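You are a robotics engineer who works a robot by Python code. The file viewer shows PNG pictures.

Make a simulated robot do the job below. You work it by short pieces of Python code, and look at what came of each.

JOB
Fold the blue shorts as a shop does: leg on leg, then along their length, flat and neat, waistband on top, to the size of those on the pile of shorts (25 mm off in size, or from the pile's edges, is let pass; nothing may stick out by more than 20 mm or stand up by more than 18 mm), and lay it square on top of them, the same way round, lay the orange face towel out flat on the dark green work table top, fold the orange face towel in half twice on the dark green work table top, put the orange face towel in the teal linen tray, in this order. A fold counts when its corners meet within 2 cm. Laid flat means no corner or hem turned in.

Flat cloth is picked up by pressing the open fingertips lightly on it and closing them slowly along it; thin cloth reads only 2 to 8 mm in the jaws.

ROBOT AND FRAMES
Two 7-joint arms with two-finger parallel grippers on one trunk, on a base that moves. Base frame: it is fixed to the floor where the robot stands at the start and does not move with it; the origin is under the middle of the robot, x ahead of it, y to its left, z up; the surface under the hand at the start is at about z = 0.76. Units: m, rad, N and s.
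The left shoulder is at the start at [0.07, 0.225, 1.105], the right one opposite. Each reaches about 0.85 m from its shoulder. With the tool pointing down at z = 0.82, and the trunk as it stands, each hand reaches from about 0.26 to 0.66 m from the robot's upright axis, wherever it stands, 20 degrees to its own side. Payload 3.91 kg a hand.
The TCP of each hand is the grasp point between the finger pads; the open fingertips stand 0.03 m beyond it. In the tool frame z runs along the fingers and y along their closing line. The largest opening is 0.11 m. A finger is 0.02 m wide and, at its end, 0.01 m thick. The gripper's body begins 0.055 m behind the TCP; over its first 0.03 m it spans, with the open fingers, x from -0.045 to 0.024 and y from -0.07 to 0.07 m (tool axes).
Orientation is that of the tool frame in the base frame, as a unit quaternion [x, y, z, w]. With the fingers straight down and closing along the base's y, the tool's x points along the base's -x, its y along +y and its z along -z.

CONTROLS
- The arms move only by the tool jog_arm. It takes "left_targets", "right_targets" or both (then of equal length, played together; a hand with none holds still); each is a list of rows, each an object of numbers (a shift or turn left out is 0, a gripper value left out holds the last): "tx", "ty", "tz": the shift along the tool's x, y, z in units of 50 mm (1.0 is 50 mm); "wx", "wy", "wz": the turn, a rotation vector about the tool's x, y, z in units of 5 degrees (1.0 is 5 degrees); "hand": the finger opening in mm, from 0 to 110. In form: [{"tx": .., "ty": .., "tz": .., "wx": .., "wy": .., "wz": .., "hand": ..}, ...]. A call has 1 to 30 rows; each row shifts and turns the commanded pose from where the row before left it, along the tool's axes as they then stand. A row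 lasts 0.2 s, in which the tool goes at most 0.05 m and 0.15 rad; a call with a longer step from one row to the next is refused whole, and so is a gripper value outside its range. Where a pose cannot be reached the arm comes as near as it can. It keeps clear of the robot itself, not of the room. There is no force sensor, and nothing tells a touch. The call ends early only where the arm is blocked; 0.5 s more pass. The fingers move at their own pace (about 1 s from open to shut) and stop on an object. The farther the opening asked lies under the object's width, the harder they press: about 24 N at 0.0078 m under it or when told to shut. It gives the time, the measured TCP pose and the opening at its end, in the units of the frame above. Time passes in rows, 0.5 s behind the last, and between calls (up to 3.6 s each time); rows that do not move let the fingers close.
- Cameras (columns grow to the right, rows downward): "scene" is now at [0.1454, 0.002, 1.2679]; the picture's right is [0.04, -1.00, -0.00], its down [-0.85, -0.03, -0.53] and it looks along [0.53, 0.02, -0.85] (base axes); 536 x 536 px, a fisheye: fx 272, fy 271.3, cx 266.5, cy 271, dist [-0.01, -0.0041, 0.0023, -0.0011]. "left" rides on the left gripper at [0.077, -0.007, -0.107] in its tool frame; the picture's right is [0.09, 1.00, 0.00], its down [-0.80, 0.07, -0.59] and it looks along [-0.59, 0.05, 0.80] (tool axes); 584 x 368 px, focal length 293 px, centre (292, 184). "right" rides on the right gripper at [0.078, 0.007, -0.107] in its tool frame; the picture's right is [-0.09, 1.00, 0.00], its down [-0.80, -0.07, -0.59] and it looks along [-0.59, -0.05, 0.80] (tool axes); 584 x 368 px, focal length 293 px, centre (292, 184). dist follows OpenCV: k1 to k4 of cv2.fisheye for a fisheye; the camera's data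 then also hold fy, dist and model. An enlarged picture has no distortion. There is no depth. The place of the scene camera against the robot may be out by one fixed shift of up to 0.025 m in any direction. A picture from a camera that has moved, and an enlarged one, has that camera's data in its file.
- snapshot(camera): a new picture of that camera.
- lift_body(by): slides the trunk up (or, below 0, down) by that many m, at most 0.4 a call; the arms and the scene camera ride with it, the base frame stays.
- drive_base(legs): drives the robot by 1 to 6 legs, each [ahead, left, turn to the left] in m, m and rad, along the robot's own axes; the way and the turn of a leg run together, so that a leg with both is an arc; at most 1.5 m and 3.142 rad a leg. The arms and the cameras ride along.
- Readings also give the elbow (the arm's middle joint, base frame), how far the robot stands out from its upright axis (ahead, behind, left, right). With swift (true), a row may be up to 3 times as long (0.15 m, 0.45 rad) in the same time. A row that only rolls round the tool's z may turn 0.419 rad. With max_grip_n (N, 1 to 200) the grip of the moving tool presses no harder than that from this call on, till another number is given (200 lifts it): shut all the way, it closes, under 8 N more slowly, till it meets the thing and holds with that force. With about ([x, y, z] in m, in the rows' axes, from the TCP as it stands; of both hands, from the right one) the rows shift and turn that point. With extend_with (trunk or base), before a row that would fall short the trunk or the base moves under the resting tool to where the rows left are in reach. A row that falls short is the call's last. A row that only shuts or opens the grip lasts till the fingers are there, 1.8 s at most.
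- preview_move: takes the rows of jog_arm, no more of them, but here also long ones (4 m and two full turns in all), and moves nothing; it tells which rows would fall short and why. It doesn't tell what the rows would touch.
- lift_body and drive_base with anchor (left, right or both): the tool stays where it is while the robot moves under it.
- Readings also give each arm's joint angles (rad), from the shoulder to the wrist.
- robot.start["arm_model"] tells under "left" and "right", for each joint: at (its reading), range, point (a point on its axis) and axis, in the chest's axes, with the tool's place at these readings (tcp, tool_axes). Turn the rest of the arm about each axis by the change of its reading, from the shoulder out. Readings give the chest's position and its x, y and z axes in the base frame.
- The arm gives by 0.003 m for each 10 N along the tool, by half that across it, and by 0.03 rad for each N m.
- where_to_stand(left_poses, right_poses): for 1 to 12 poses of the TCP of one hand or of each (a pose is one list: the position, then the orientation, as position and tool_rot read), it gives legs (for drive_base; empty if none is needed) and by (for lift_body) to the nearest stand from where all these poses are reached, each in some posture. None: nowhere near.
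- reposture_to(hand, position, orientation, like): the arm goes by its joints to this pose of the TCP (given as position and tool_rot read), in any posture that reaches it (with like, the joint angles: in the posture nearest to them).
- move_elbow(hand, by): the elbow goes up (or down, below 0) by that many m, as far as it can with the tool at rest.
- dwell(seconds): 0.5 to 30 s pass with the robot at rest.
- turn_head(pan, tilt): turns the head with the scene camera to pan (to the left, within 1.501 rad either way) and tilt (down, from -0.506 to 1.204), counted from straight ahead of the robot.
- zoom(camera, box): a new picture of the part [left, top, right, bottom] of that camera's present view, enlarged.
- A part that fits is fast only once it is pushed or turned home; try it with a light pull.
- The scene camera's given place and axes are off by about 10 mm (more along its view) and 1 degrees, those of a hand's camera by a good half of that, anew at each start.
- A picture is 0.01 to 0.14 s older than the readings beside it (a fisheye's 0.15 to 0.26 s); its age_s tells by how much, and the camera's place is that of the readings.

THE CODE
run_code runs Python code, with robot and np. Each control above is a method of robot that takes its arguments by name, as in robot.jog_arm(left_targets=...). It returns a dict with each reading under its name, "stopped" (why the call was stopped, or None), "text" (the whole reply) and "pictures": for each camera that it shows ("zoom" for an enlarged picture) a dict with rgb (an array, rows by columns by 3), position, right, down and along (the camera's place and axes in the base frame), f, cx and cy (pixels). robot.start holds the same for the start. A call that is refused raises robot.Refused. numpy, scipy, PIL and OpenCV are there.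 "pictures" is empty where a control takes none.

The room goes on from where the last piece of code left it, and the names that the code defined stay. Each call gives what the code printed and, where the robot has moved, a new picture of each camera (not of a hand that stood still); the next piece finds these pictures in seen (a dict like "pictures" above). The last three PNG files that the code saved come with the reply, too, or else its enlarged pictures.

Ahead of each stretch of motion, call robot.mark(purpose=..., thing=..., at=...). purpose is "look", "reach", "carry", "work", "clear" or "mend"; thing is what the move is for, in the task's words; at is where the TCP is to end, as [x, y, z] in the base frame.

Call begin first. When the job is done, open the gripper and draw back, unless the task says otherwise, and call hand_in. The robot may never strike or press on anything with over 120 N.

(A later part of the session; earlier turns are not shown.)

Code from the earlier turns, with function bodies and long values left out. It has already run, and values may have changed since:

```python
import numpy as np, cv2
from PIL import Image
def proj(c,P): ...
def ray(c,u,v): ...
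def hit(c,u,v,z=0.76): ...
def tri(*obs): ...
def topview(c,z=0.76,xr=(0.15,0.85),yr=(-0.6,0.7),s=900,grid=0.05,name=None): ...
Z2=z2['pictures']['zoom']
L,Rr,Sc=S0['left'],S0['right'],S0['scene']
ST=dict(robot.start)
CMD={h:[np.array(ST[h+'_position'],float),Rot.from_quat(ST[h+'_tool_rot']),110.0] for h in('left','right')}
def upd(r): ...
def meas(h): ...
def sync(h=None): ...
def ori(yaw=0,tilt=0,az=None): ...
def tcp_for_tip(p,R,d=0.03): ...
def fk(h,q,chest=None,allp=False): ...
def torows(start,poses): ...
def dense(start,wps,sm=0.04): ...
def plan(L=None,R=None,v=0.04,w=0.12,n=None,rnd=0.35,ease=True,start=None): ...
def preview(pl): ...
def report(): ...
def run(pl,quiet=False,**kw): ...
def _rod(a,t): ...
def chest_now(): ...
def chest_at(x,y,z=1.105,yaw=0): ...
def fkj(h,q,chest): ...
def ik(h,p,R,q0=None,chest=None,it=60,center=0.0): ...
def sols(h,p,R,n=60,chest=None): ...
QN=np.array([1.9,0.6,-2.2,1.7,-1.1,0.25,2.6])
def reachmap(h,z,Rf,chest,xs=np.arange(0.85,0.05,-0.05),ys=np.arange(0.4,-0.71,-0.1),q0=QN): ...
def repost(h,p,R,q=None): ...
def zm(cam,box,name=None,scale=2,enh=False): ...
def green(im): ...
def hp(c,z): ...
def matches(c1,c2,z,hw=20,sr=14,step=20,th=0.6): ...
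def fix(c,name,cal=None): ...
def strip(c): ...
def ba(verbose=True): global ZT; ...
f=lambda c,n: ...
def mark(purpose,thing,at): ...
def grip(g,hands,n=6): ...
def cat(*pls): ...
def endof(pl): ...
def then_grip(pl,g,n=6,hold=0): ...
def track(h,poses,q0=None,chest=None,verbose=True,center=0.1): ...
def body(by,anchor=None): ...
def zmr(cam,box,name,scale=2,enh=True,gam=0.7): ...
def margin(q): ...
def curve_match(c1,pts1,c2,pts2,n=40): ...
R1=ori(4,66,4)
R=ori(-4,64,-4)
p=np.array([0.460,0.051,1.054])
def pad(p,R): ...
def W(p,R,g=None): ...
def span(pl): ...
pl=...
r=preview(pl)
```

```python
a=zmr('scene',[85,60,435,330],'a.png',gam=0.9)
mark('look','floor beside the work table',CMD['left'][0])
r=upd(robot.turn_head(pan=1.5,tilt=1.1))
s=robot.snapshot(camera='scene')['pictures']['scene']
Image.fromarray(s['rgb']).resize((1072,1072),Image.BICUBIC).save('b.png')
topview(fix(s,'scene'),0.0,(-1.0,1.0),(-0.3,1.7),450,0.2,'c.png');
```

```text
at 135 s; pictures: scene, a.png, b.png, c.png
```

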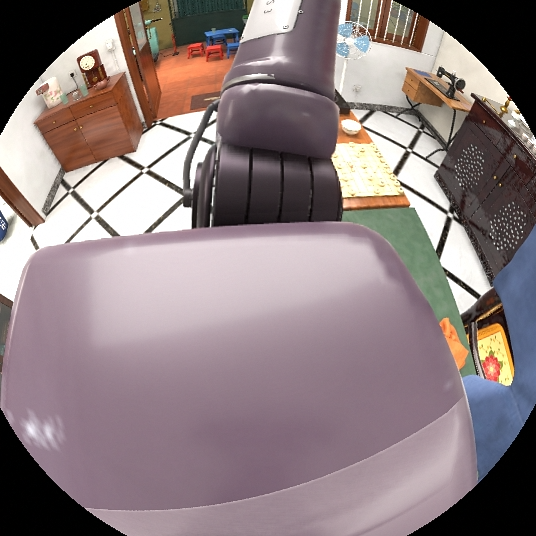

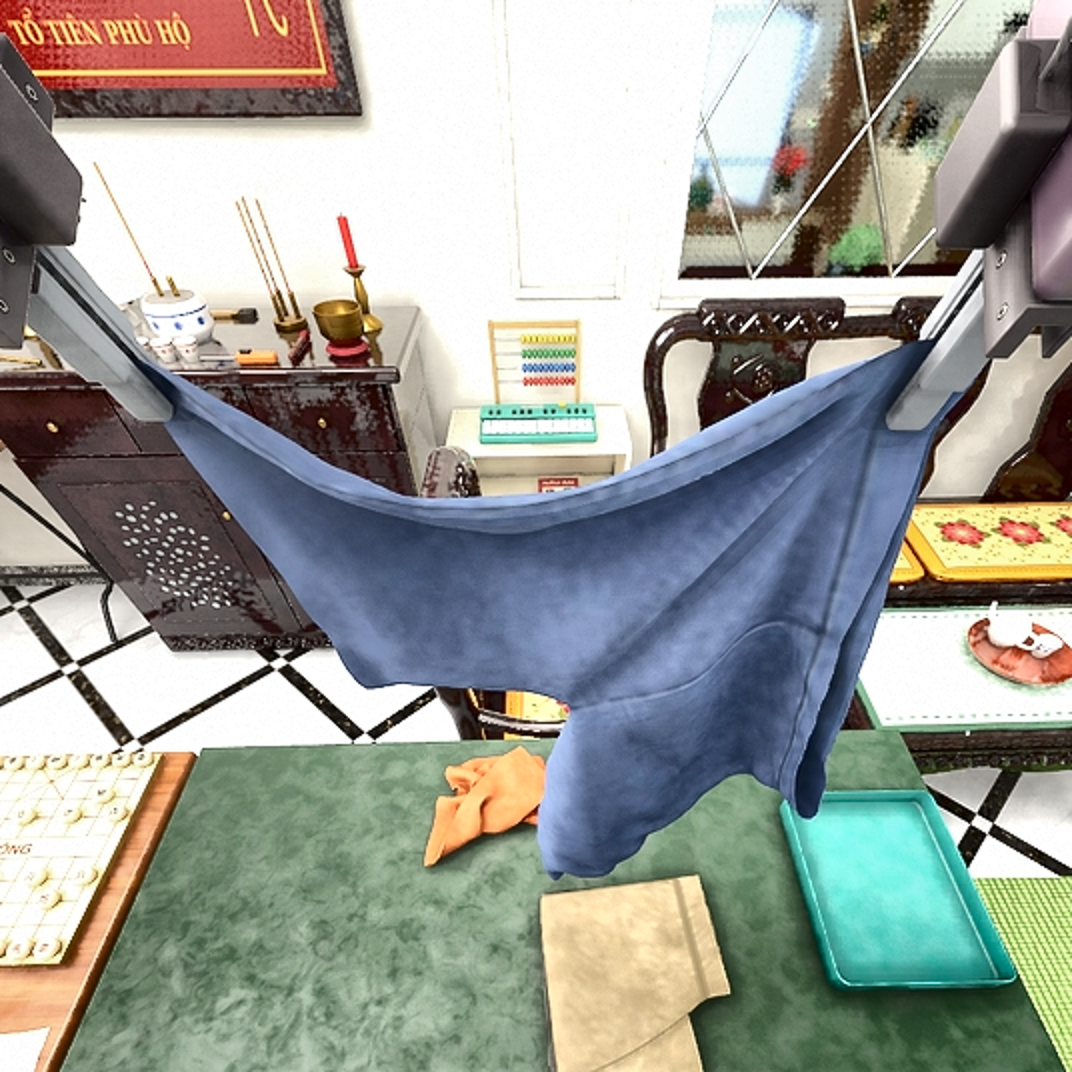

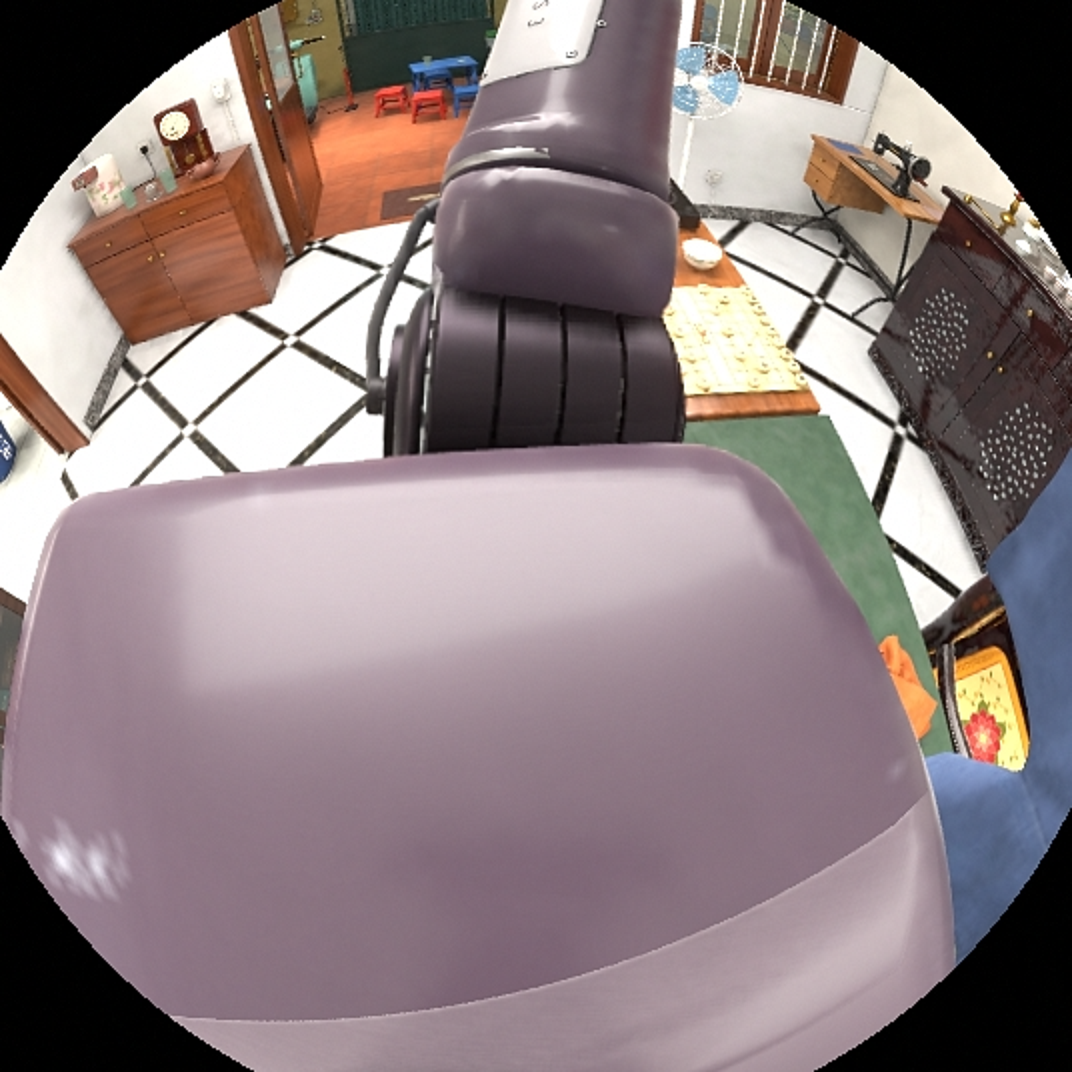

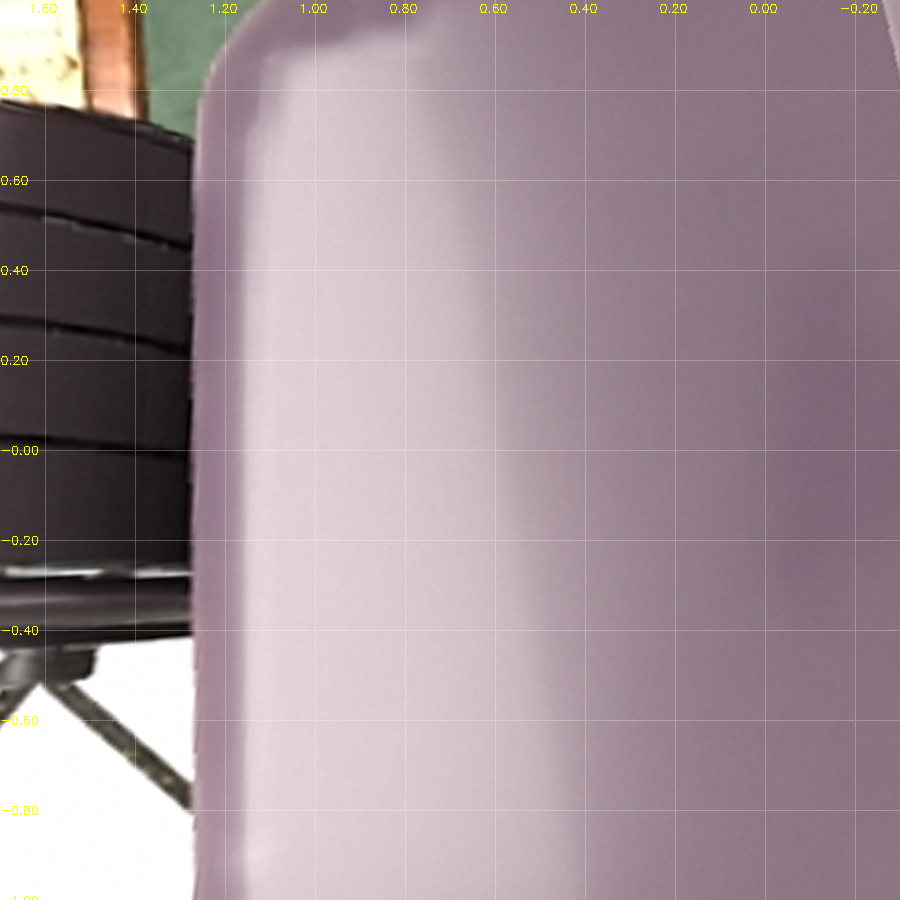

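```python
r=upd(robot.turn_head(pan=0.037,tilt=1.005))
S=fix(Sc,'scene')
for n,uv in dict(farL=(65,198),farM=(200,178),farR=(450,184),nearR=(531,372),nearM=(330,431),leftM=(22,290),leftN=(3,365)).items(): print(n,hit(S,*uv,0.76).round(3))
a=zmr('scene',[85,60,435,330],'a.png',gam=0.9)
b=zmr('right',[230,0,500,220],'b.png',gam=0.8)
topview(fix(robot.snapshot(camera='scene')['pictures']['scene'],'scene'),0.76,(0.0,0.9),(-0.8,0.9),700,0.1,'c.png');
```

```text
farL [0.759 0.764 0.76 ]
farM [0.804 0.234 0.76 ]
farR [ 0.888 -0.651  0.76 ]
nearR [ 0.182 -0.715  0.76 ]
nearM [ 0.138 -0.113  0.76 ]
leftM [0.378 0.741 0.76 ]
leftN [0.144 0.719 0.76 ]
at 142 s; pictures: scene, a.png, b.png, c.png
```

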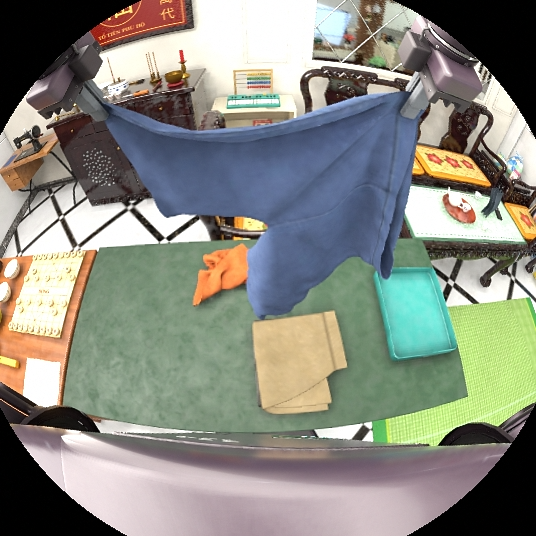

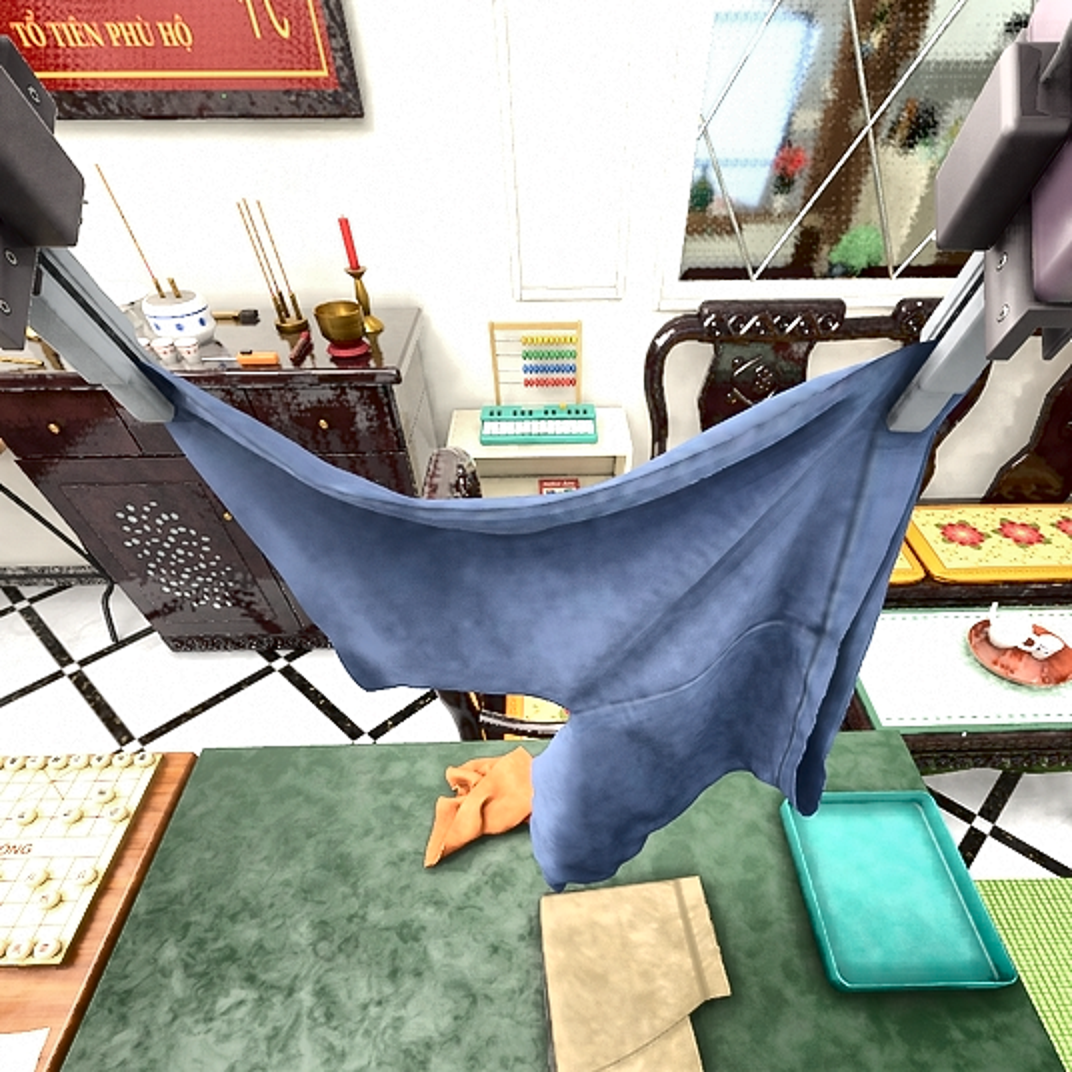

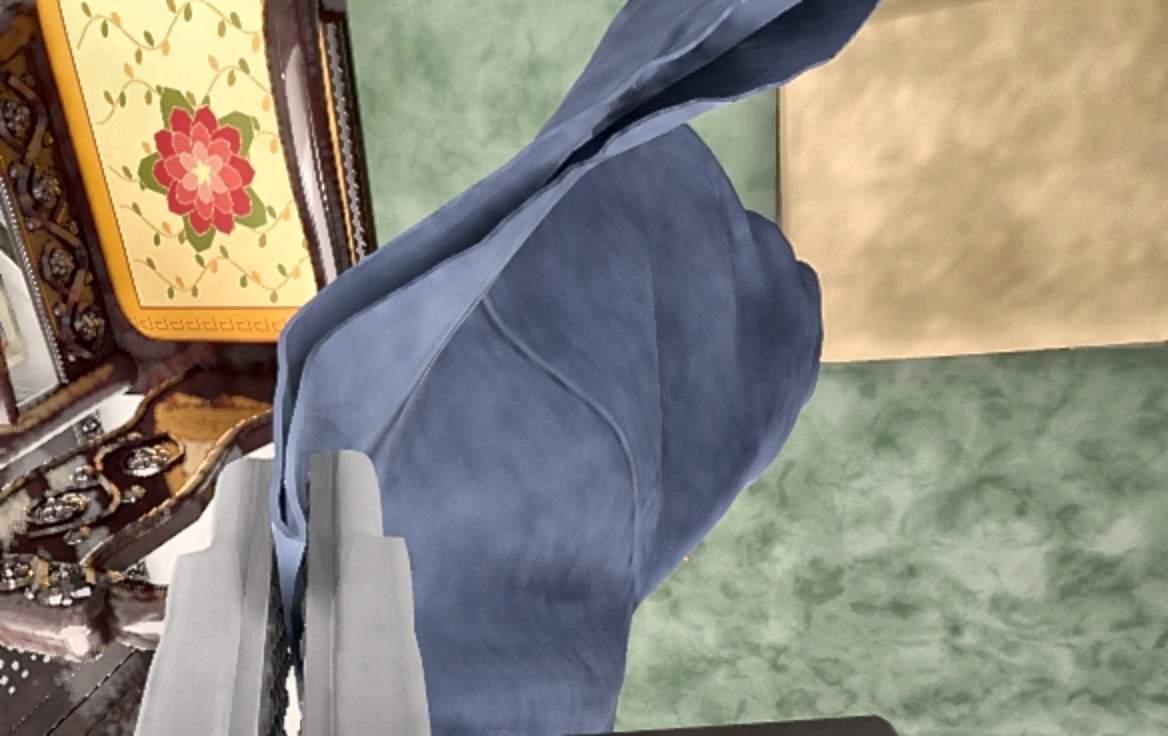

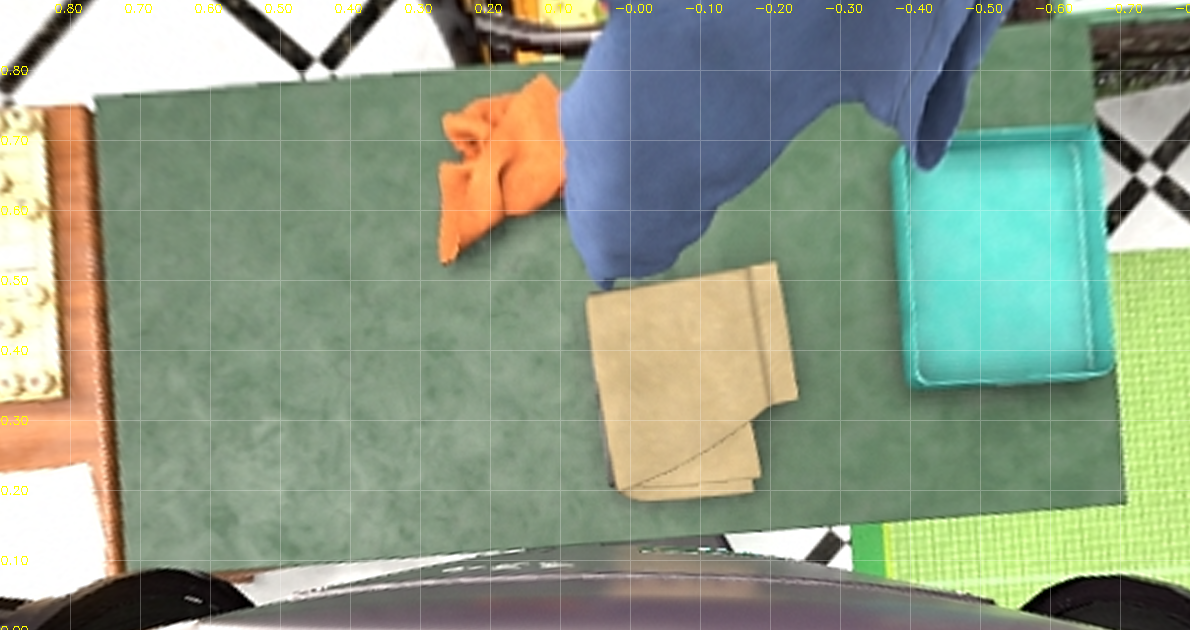

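```python
c=zmr('left',[130,70,370,220],'c.png',gam=0.8)
lf=fix(robot.snapshot(camera='left')['pictures']['left'],'left')
hemin=tri((a,368,689),(lf,197,91));crotch=tri((a,570,708),(b,640,598));print('inner hem',hemin,'crotch',crotch)
print('B hem',tri((a,558,890),(lf,150,109)),'waist centre',tri((a,826,633),(b,484,298)))
pL=meas('left');pR=meas('right');print('pads',pL[0]+pL[1].apply([0,0,0.015]),pR[0]+pR[1].apply([0,0,0.015]))
seam=[(150,365),(250,440),(350,492),(480,505),(600,488),(720,437),(830,380),(925,342)]
for x in(0.49,0.45):
    P=np.array([a['position']+ray(a,*u)*(x-a['position'][0])/ray(a,*u)[0] for u in seam]);print(P.round(3),np.linalg.norm(np.diff(P,axis=0),axis=1).sum())
S2=fix(Z2,'scene');PILE={}
for n,(u,v,z) in dict(farL=(65,75,.78),farR=(355,42,.78),waistN=(432,246,.78),band=(384,256,.78),nearL=(98,420,.78),leg1=(389,400,.775),leg1h=(353,284,.775),leg2=(379,434,.772),leg2L=(140,443,.772)).items(): PILE[n]=hit(S2,u,v,z)
eu=(PILE['farR']-PILE['farL']);eu/=np.linalg.norm(eu);ew=np.array([eu[1],-eu[0],0])
for n,p in PILE.items(): print(n,p.round(3),'u,w',round((p-PILE['farL'])@eu,3),round((p-PILE['farL'])@ew,3))
```

```text
inner hem (array([0.4893, 0.2065, 1.2301]), array([0.0012, 0.0012])) crotch (array([0.4841, 0.0132, 1.2146]), array([0.0052, 0.0052]))
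B hem (array([0.4556, 0.0316, 0.8372]), array([0.0015, 0.0015])) waist centre (array([ 0.4973, -0.171 ,  1.3236]), array([0.0183, 0.0183]))
pads [0.4842997  0.25515373 1.47103342] [ 0.4882406  -0.16812053  1.47345502]
[[ 0.49   0.244  1.473]
 [ 0.49   0.208  1.438]
 [ 0.49   0.159  1.409]
 [ 0.49   0.076  1.403]
 [ 0.49  -0.     1.416]
 [ 0.49  -0.067  1.445]
 [ 0.49  -0.117  1.472]
 [ 0.49  -0.157  1.489]] 0.4402514499107326
[[ 0.45   0.216  1.486]
 [ 0.45   0.184  1.455]
 [ 0.45   0.14   1.43 ]
 [ 0.45   0.068  1.425]
 [ 0.45   0.     1.436]
 [ 0.45  -0.058  1.462]
 [ 0.45  -0.102  1.486]
 [ 0.45  -0.137  1.5  ]] 0.387377021967845
farL [0.47 0.06 0.78] u,w 0.0 0.0
farR [ 0.517 -0.203  0.78 ] u,w 0.268 0.0
waistN [ 0.327 -0.233  0.78 ] u,w 0.263 0.193
band [ 0.318 -0.195  0.78 ] u,w 0.224 0.195
nearL [0.198 0.016 0.78 ] u,w -0.005 0.276
leg1 [ 0.218 -0.183  0.775] u,w 0.195 0.29
leg1h [ 0.297 -0.17   0.775] u,w 0.196 0.211
leg2 [ 0.198 -0.173  0.772] u,w 0.182 0.309
leg2L [ 0.186 -0.013  0.772] u,w 0.021 0.293
at 142 s; pictures: c.png
```

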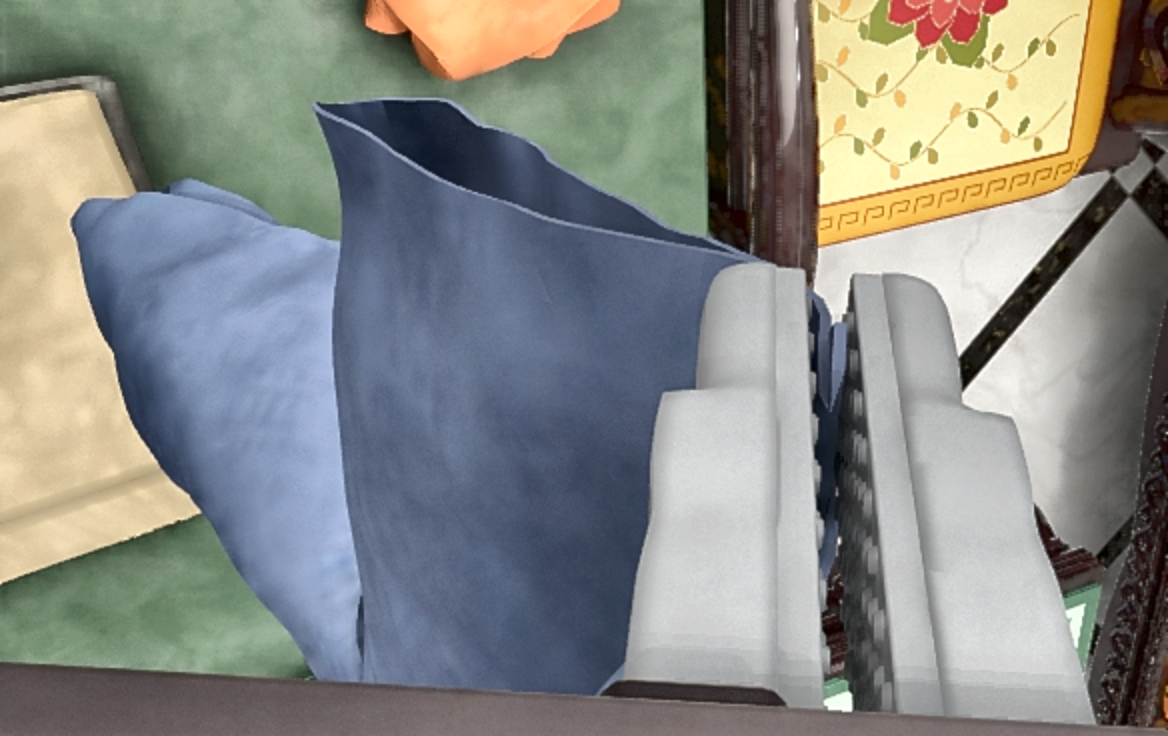

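```python
def drive(legs,anchor=None):
    r=upd(robot.drive_base(legs=[[float(v) for v in l] for l in legs],**({'anchor':anchor} if anchor else {})))
    sync()
    if r['stopped']: print('STOPPED',r['stopped'],r['text'])
    return r
def leg_to(x,y,h):
    x0,y0,h0=ST['robot x, y, heading'];d=np.array([x-x0,y-y0]);a=(h0+h)/2
    return [d[0]*np.cos(a)+d[1]*np.sin(a),-d[0]*np.sin(a)+d[1]*np.cos(a),h-h0]
TY=4.3
ex=np.array([np.cos(np.radians(TY)),np.sin(np.radians(TY)),0]);ey=np.array([-ex[1],ex[0],0]);ez=np.array([0,0,1.])
wp=np.array([0.286,0.29,0.76]);hp_=np.array([0.139,0.71,0.76])
ch=chest_at(-0.04,0.37,1.414,0.075)
def laypts(h,back,shift,tilt):
    """h: height of the waist pad, back: its distance beyond its end place"""
    r=wp+ex*back+ey*shift+ez*h
    k=min(1,max(0,(h-0.03)/0.16));dx=(wp-hp_)@ex
    l=hp_+ex*(back+dx*np.sin(k*np.pi/2))+ey*shift+ez*(h+dx*(1-np.cos(k*np.pi/2))*0.85)
    return W(l,ori(-90+TY,tilt,TY),0),W(r,ori(90+TY,tilt,TY),0)
for args in((0.62,0.41,0.17,68),(0.37,0.37,0,55),(0.2,0.2,0,42),(0.03,0,0,40),(0.03,0,0,30)):
    l,r_=laypts(*args)
    print(args,np.linalg.norm(l[0]-r_[0]).round(3),[(q.round(1).tolist(),round(float(e1),3)) for q,e1,e2 in(ik('left',l[0],l[1],QN*[1,1,1,1,1,1,0.4],ch,center=0.2),ik('right',r_[0],r_[1],QN*[1,1,1,1,1,1,0.4],ch,center=0.2))])
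mark('carry','blue shorts',[0.44,0.24,1.485]);drive([leg_to(-0.04,0.37,0.075)]);report()
```

```text
(0.62, 0.41, 0.17, 68) 0.441 [([2.2, 1.1, -1.9, 1.2, -0.7, 0.0, 0.1], 0.0), ([2.0, -0.0, -1.9, 1.1, -1.0, -0.6, 1.1], 0.0)]
(0.37, 0.37, 0, 55) 0.441 [([1.8, 1.1, -2.0, 1.7, -0.5, -0.4, 0.4], 0.0), ([1.6, 0.5, -2.0, 1.5, -0.6, -0.7, 0.9], 0.0)]
(0.2, 0.2, 0, 42) 0.441 [([1.6, 1.4, -2.1, 2.0, -0.4, -0.6, 0.3], 0.0), ([1.4, 0.5, -2.2, 1.8, -0.5, -0.9, 0.9], 0.0)]
(0.03, 0, 0, 40) 0.445 [([0.5, 0.9, -2.5, 1.5, 1.1, -0.6, -0.1], 0.0), ([0.9, 0.3, -2.5, 1.6, 0.4, -1.2, 0.6], 0.0)]
(0.03, 0, 0, 30) 0.445 [([0.6, 1.0, -2.4, 1.7, 0.8, -0.6, -0.0], 0.0), ([1.0, 0.3, -2.4, 1.6, -0.1, -1.0, 0.9], 0.0)]
left [0.4179 0.6666 1.4846] err [0. 0. 0.] rot err 0.0 open 0.0036 q [ 2.92  0.8  -2.25  1.86 -1.4   0.54  0.91]
right [0.4534 0.2451 1.4853] err [0. 0. 0.] rot err 0.0 open 0.0037 q [ 2.71  0.64 -1.97  1.82 -1.46  0.5   1.11]
t 145.2 base [-0.0364, 0.3758, 0.074] chest [-0.0353, 0.3786, 1.4139]
at 145 s; pictures: scene, right, left
```

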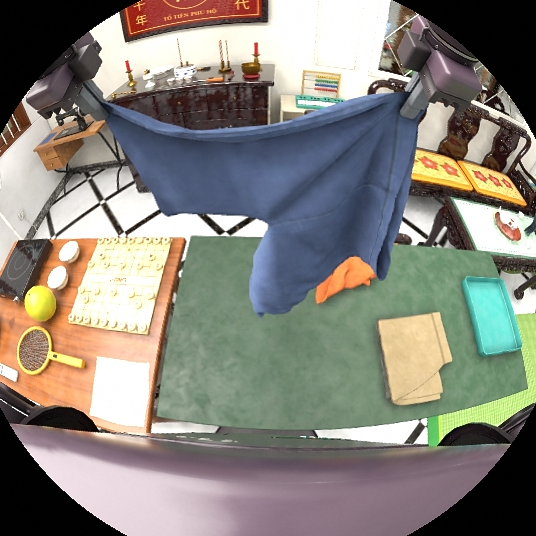

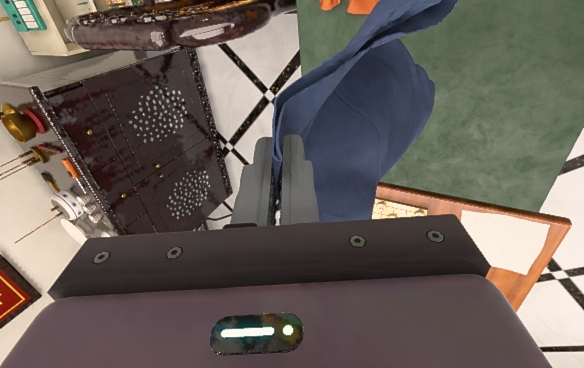

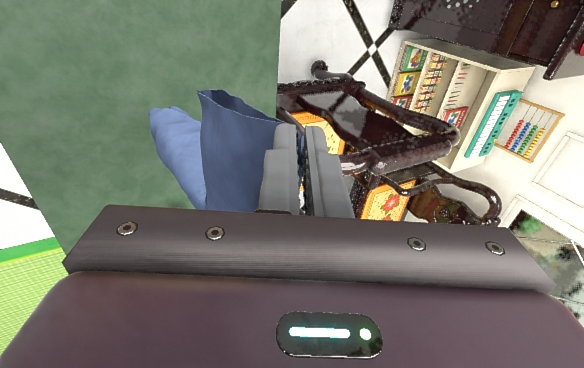

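```python
def lay(br,hr,bl,hl,sh,tilt):
    return W(hp_+ex*bl+ey*sh+ez*hl,ori(-90+TY,tilt,TY),0),W(wp+ex*br+ey*sh+ez*hr,ori(90+TY,tilt,TY),0)
l,r_=lay(0.42,0.65,0.537,0.755,0.16,62)
pl=plan(L=[l],R=[r_],v=0.022,w=0.08);print(span(pl));r=preview(pl)
if 'every row' in r['text']:
    mark('carry','blue shorts',r_[0]);run(pl)
def snap(cam): return fix(robot.snapshot(camera=cam)['pictures'][cam],cam)
topview(snap('scene'),0.76,(0.0,0.9),(-0.4,0.95),800,0.1,'c.png');
```

```text
[0.423 0.424 0.424 0.425 0.426 0.427 0.428 0.429 0.43  0.432 0.433 0.434
 0.436 0.438 0.44  0.441 0.442]
17 rows: every row is in reach
left [0.65   0.9076 1.522 ] err [ 0.7 -1.2 -0. ] rot err 0.3 open 0.0037 q [ 2.36  0.91 -2.12  1.02 -0.79  0.22  0.25]
right [0.6793 0.4789 1.4186] err [-0.3 -1.1  1.6] rot err 0.2 open 0.0035 q [ 2.23 -0.1  -2.14  1.11 -0.93 -0.17  1.28]
t 154.6 base [-0.0364, 0.3757, 0.074] chest [-0.0333, 0.3788, 1.4152]
at 155 s; pictures: scene, right, left, c.png
```

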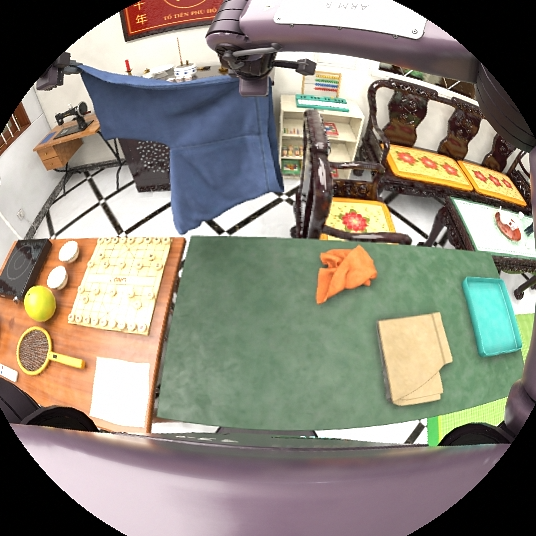

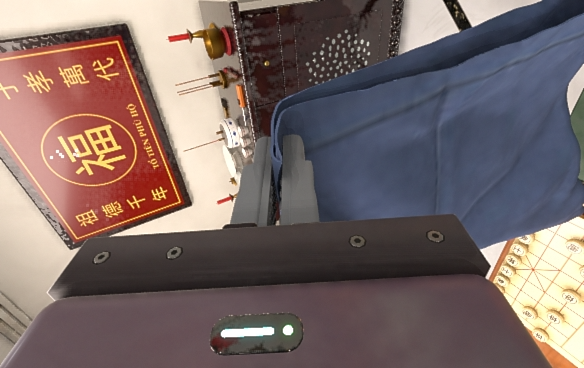

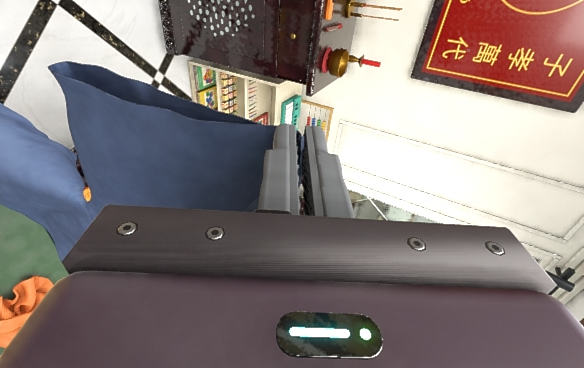

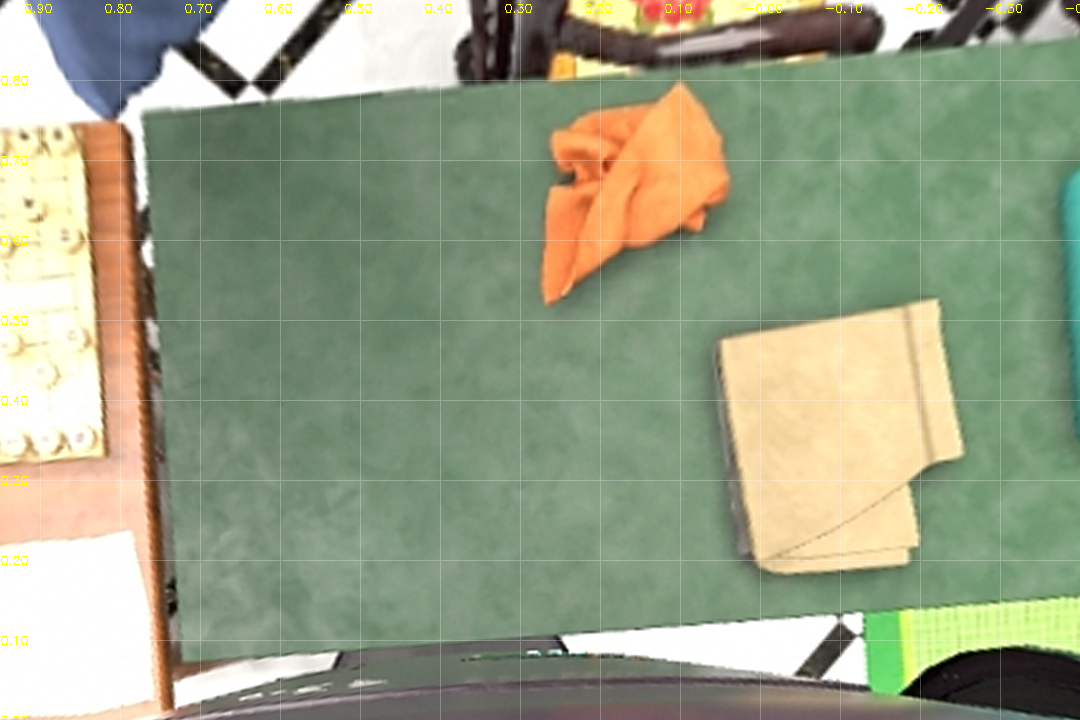

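```python
a=zmr('scene',[50,40,310,250],'a.png',gam=0.9)
s=snap('scene');rt=snap('right')
def atx(c,u,v,x):
    d=ray(c,u,v);return (c['position']+d*(x-c['position'][0])/d[0]).round(3)
for x in(0.62,0.66,0.70): print(x,'tip',atx(s,183,233,x),'waistB',atx(s,280,193,x),proj(rt,atx(s,280,193,x)).round(0),'inner hem B',atx(s,171,190,x),'crotch',atx(s,170,149,x))
```

```text
0.62 tip [0.62  0.715 0.949] waistB [0.62  0.42  1.139] [770. -15.] inner hem B [0.62  0.706 1.13 ] crotch [0.62  0.676 1.261]
0.66 tip [0.66  0.74  0.899] waistB [0.66  0.422 1.104] [689. -21.] inner hem B [0.66  0.731 1.094] crotch [0.66  0.699 1.236]
0.7 tip [0.7   0.766 0.848] waistB [0.7   0.423 1.068] [637. -26.] inner hem B [0.7   0.756 1.058] crotch [0.7   0.721 1.21 ]
at 161 s; pictures: a.png
```

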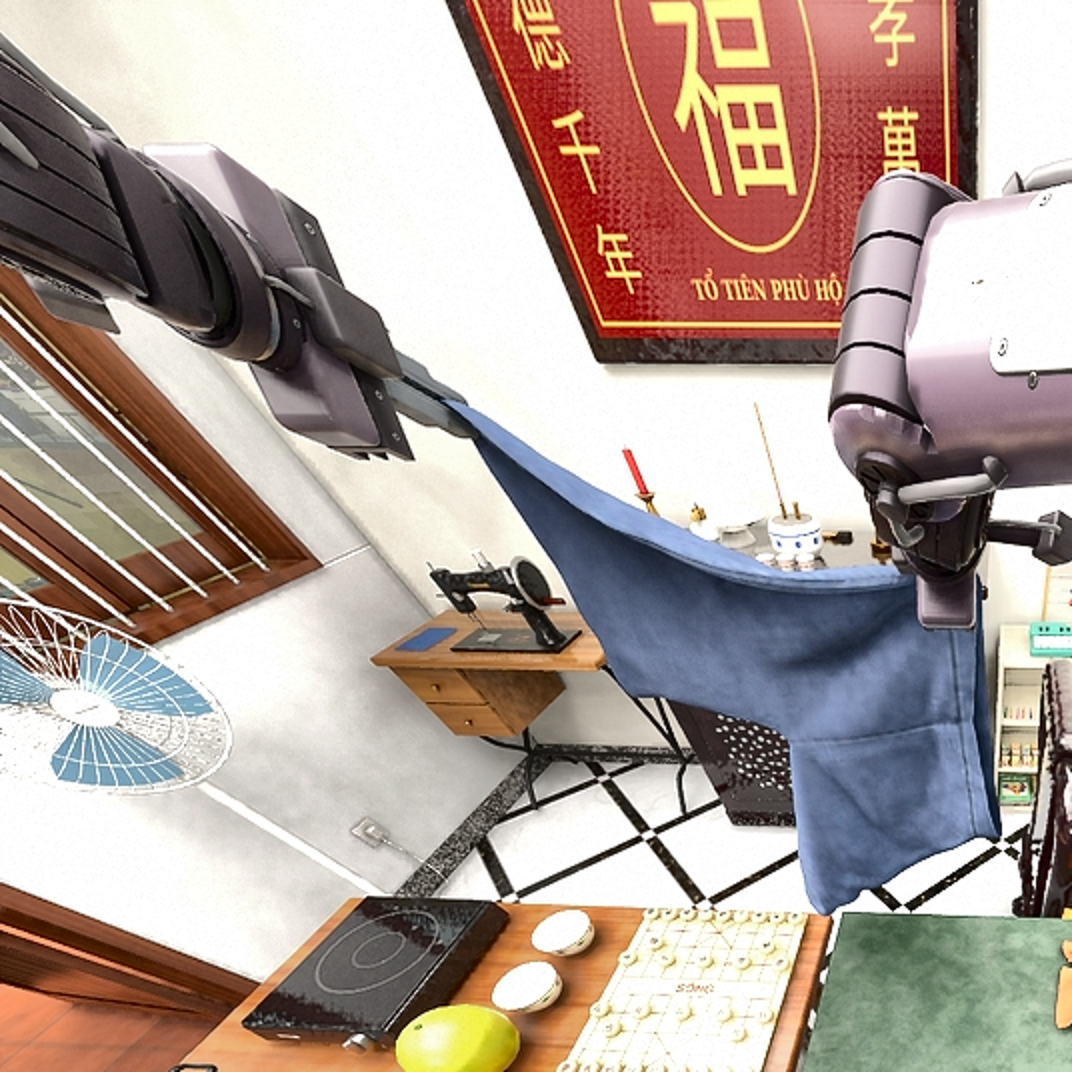

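```python
sync()
ws=[lay(0.44,0.555,0.557,0.66,0.09,64),lay(0.33,0.35,0.447,0.46,0.045,54),lay(0.165,0.165,0.275,0.275,0.01,44),lay(0.03,0.05,0.125,0.135,0,40),lay(0,0.026,0,0.026,0,38)]
pl=plan(L=[w[0] for w in ws],R=[w[1] for w in ws],v=[0.03,0.04,0.04,0.038,0.03],w=0.1);print(span(pl));r=preview(pl)
if 'every row' in r['text']:
    mark('work','blue shorts',ws[-1][1][0]);run(pl)
    topview(snap('scene'),0.765,(0.0,0.85),(0.0,0.85),1200,0.05,'c.png');
```

```text
[0.442 0.442 0.442 0.442 0.443 0.443 0.443 0.443 0.443 0.444 0.444 0.444
 0.444 0.444 0.444 0.444 0.443 0.443 0.442 0.441 0.44  0.439 0.438 0.437
 0.437 0.438 0.44  0.443 0.445]
29 rows: every row is in reach
left [0.1356 0.7095 0.7961] err [ 5.8  0.2 -1.7] rot err 0.5 open 0.0037 q [ 0.3   0.99 -2.13  1.55  0.98 -0.52 -0.21]
right [0.2802 0.2887 0.7957] err [ 3.4 -0.6 -2.1] rot err 0.3 open 0.0036 q [ 0.93  0.31 -2.56  1.55  0.26 -1.15  0.69]
t 167.8 base [-0.0364, 0.3757, 0.074] chest [-0.037, 0.3751, 1.4143]
at 168 s; pictures: scene, right, left, c.png
```

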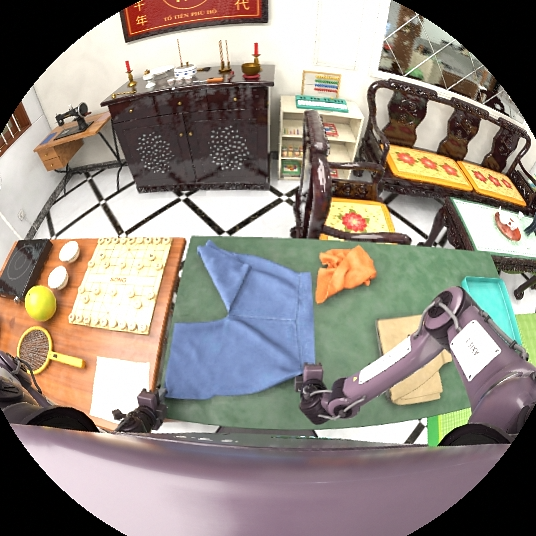

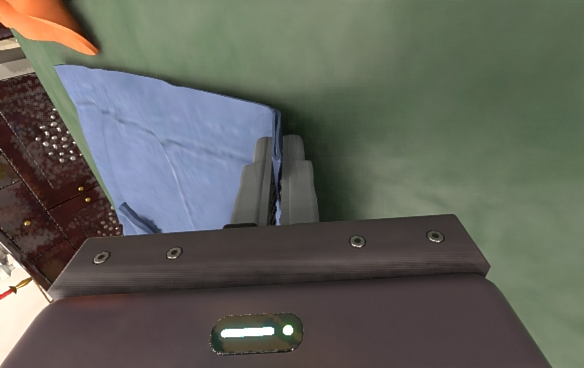

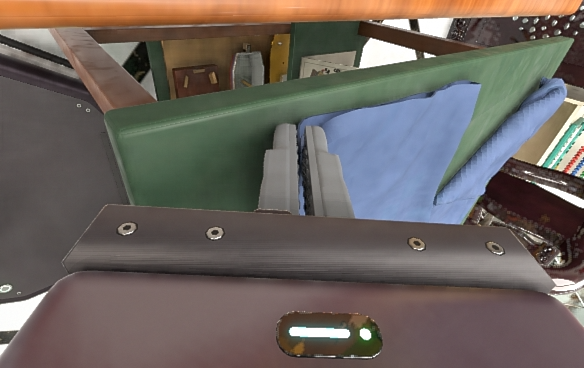

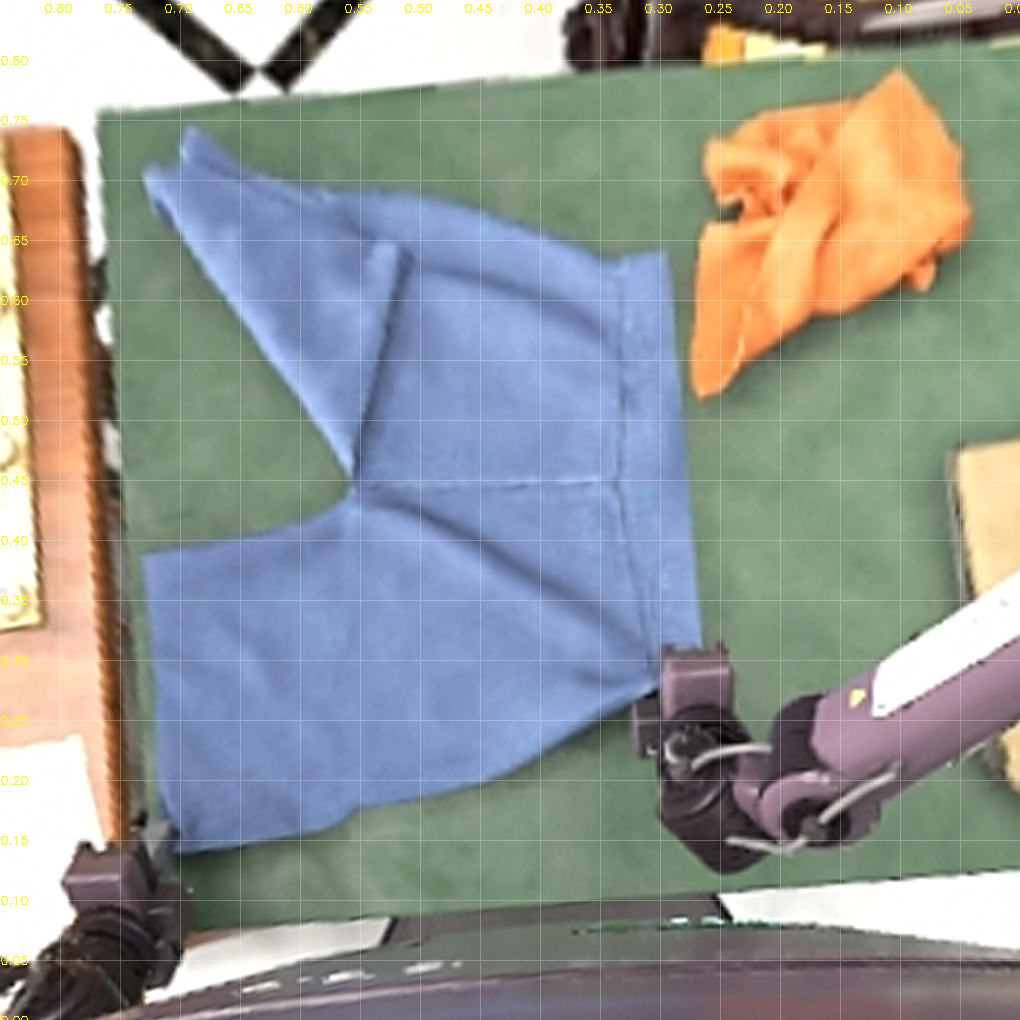

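```python
sync()
g=grip(22,['left','right'],2)
for h in g: g[h]=[(p+ez*0.003*(i+1),R,o) for i,(p,R,o) in enumerate(g[h])]+[(g[h][-1][0]+ez*0.006,g[h][-1][1],22)]
e=endof(g)
RLg=ori(-55,22,-55);RRg=ori(90+TY,4,TY)
Lw=[(e['left'][0]-ex*0.04+ez*0.012,e['left'][1],34),(e['left'][0]-ex*0.03+ez*0.13,ori(-80,30,0),44),([0.42,0.70,1.10],ori(-65,28,-25),44),([0.63,0.70,1.22],ori(-55,30,-25),44)]
Rw=[(e['right'][0]-ex*0.04+ez*0.012,e['right'][1],34),(e['right'][0]-ex*0.02+ez*0.13,ori(94,28,4),44),([0.42,0.28,1.10],ori(94,18,4),44),([0.575,0.29,1.22],ori(94,12,4),44)]
pl=cat(g,plan(L=Lw,R=Rw,v=[0.02,0.04,0.045,0.045],start=e));r=preview(pl)
if 'every row' in r['text']:
    mark('clear','blue shorts',Lw[1][0]);run({h:o[:10] for h,o in pl.items()},quiet=True)
    mark('reach','blue shorts',Lw[-1][0]);run({h:o[10:] for h,o in pl.items()})
    topview(snap('scene'),0.765,(0.0,0.85),(0.0,0.85),1200,0.05,'c.png');
```

```text
23 rows: every row is in reach
left [0.6325 0.6942 1.2159] err [ 2.5 -5.8 -4.1] rot err 0.1 open 0.0436 q [ 1.47  0.75 -1.25  1.13 -1.24 -0.09  0.84]
right [0.5755 0.2901 1.2181] err [ 0.5  0.1 -1.9] rot err 0.2 open 0.0444 q [ 1.96  0.41 -1.98  1.38 -1.27  0.22  0.98]
t 175.2 base [-0.0364, 0.3757, 0.074] chest [-0.0326, 0.3764, 1.4139]
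at 175 s; pictures: scene, right, left, c.png
```

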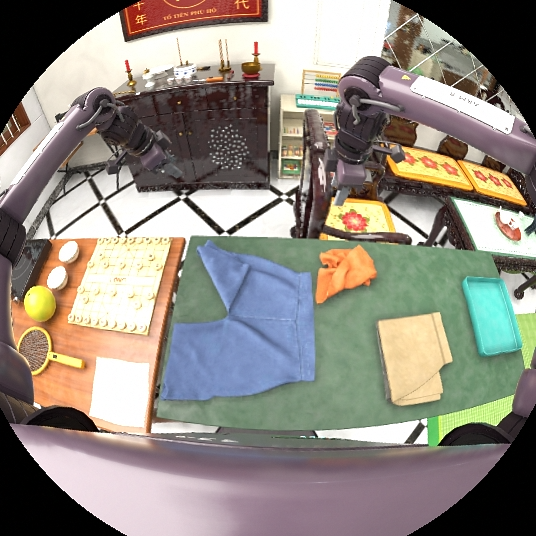

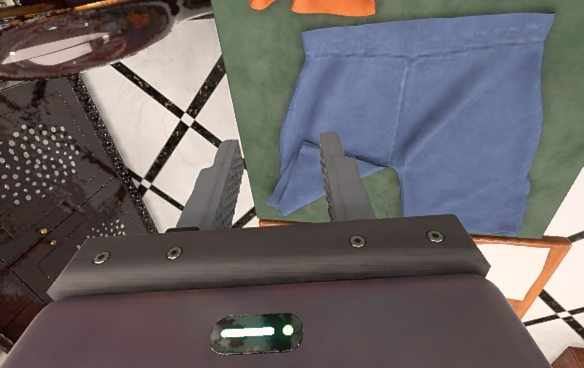

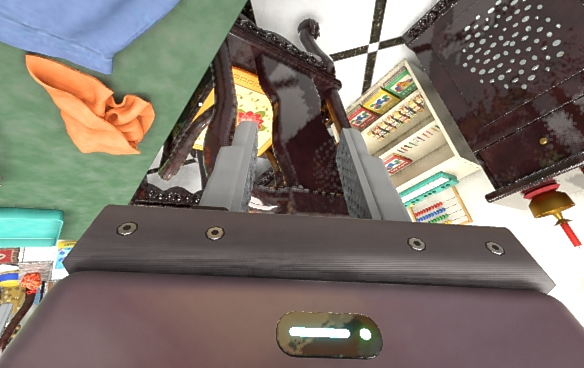

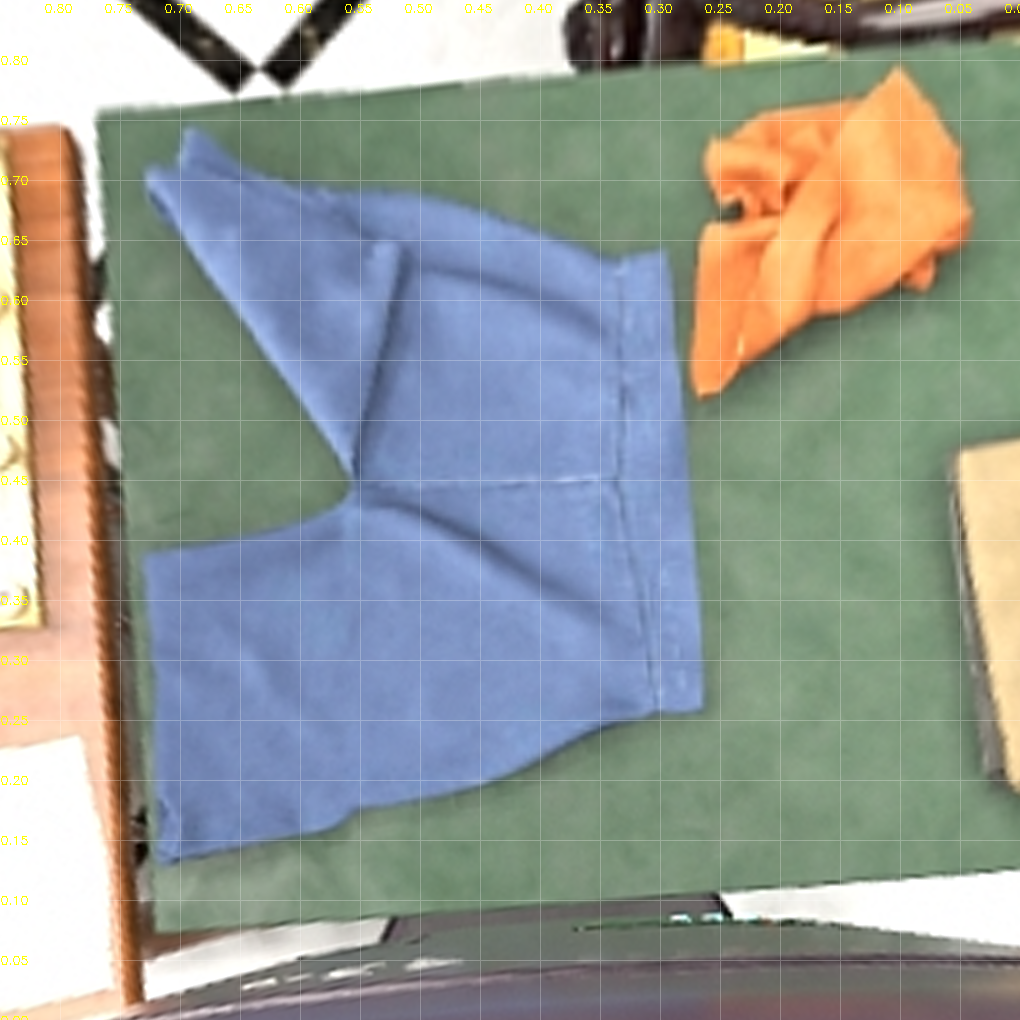

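```python
def zraw(cam,box): return robot.zoom(camera=cam,box=[int(b) for b in box])['pictures']['zoom']
SA=zraw('scene',[150,232,330,412]);RA=robot.snapshot(camera='right')['pictures']['right'];SAf=robot.snapshot(camera='scene')['pictures']['scene']
topview(fix(SA,'scene'),0.765,(0.08,0.78),(0.2,0.8),1500,0.05,'a.png');
b=zmr('scene',[188,232,268,312],'b.png',gam=0.9)
RZ=zraw('right',[255,0,575,240])
topview(fix(RZ,'right'),0.765,(0.08,0.78),(0.2,0.8),1500,0.05,'c.png');
```

```text
at 175 s; pictures: a.png, b.png, c.png
```

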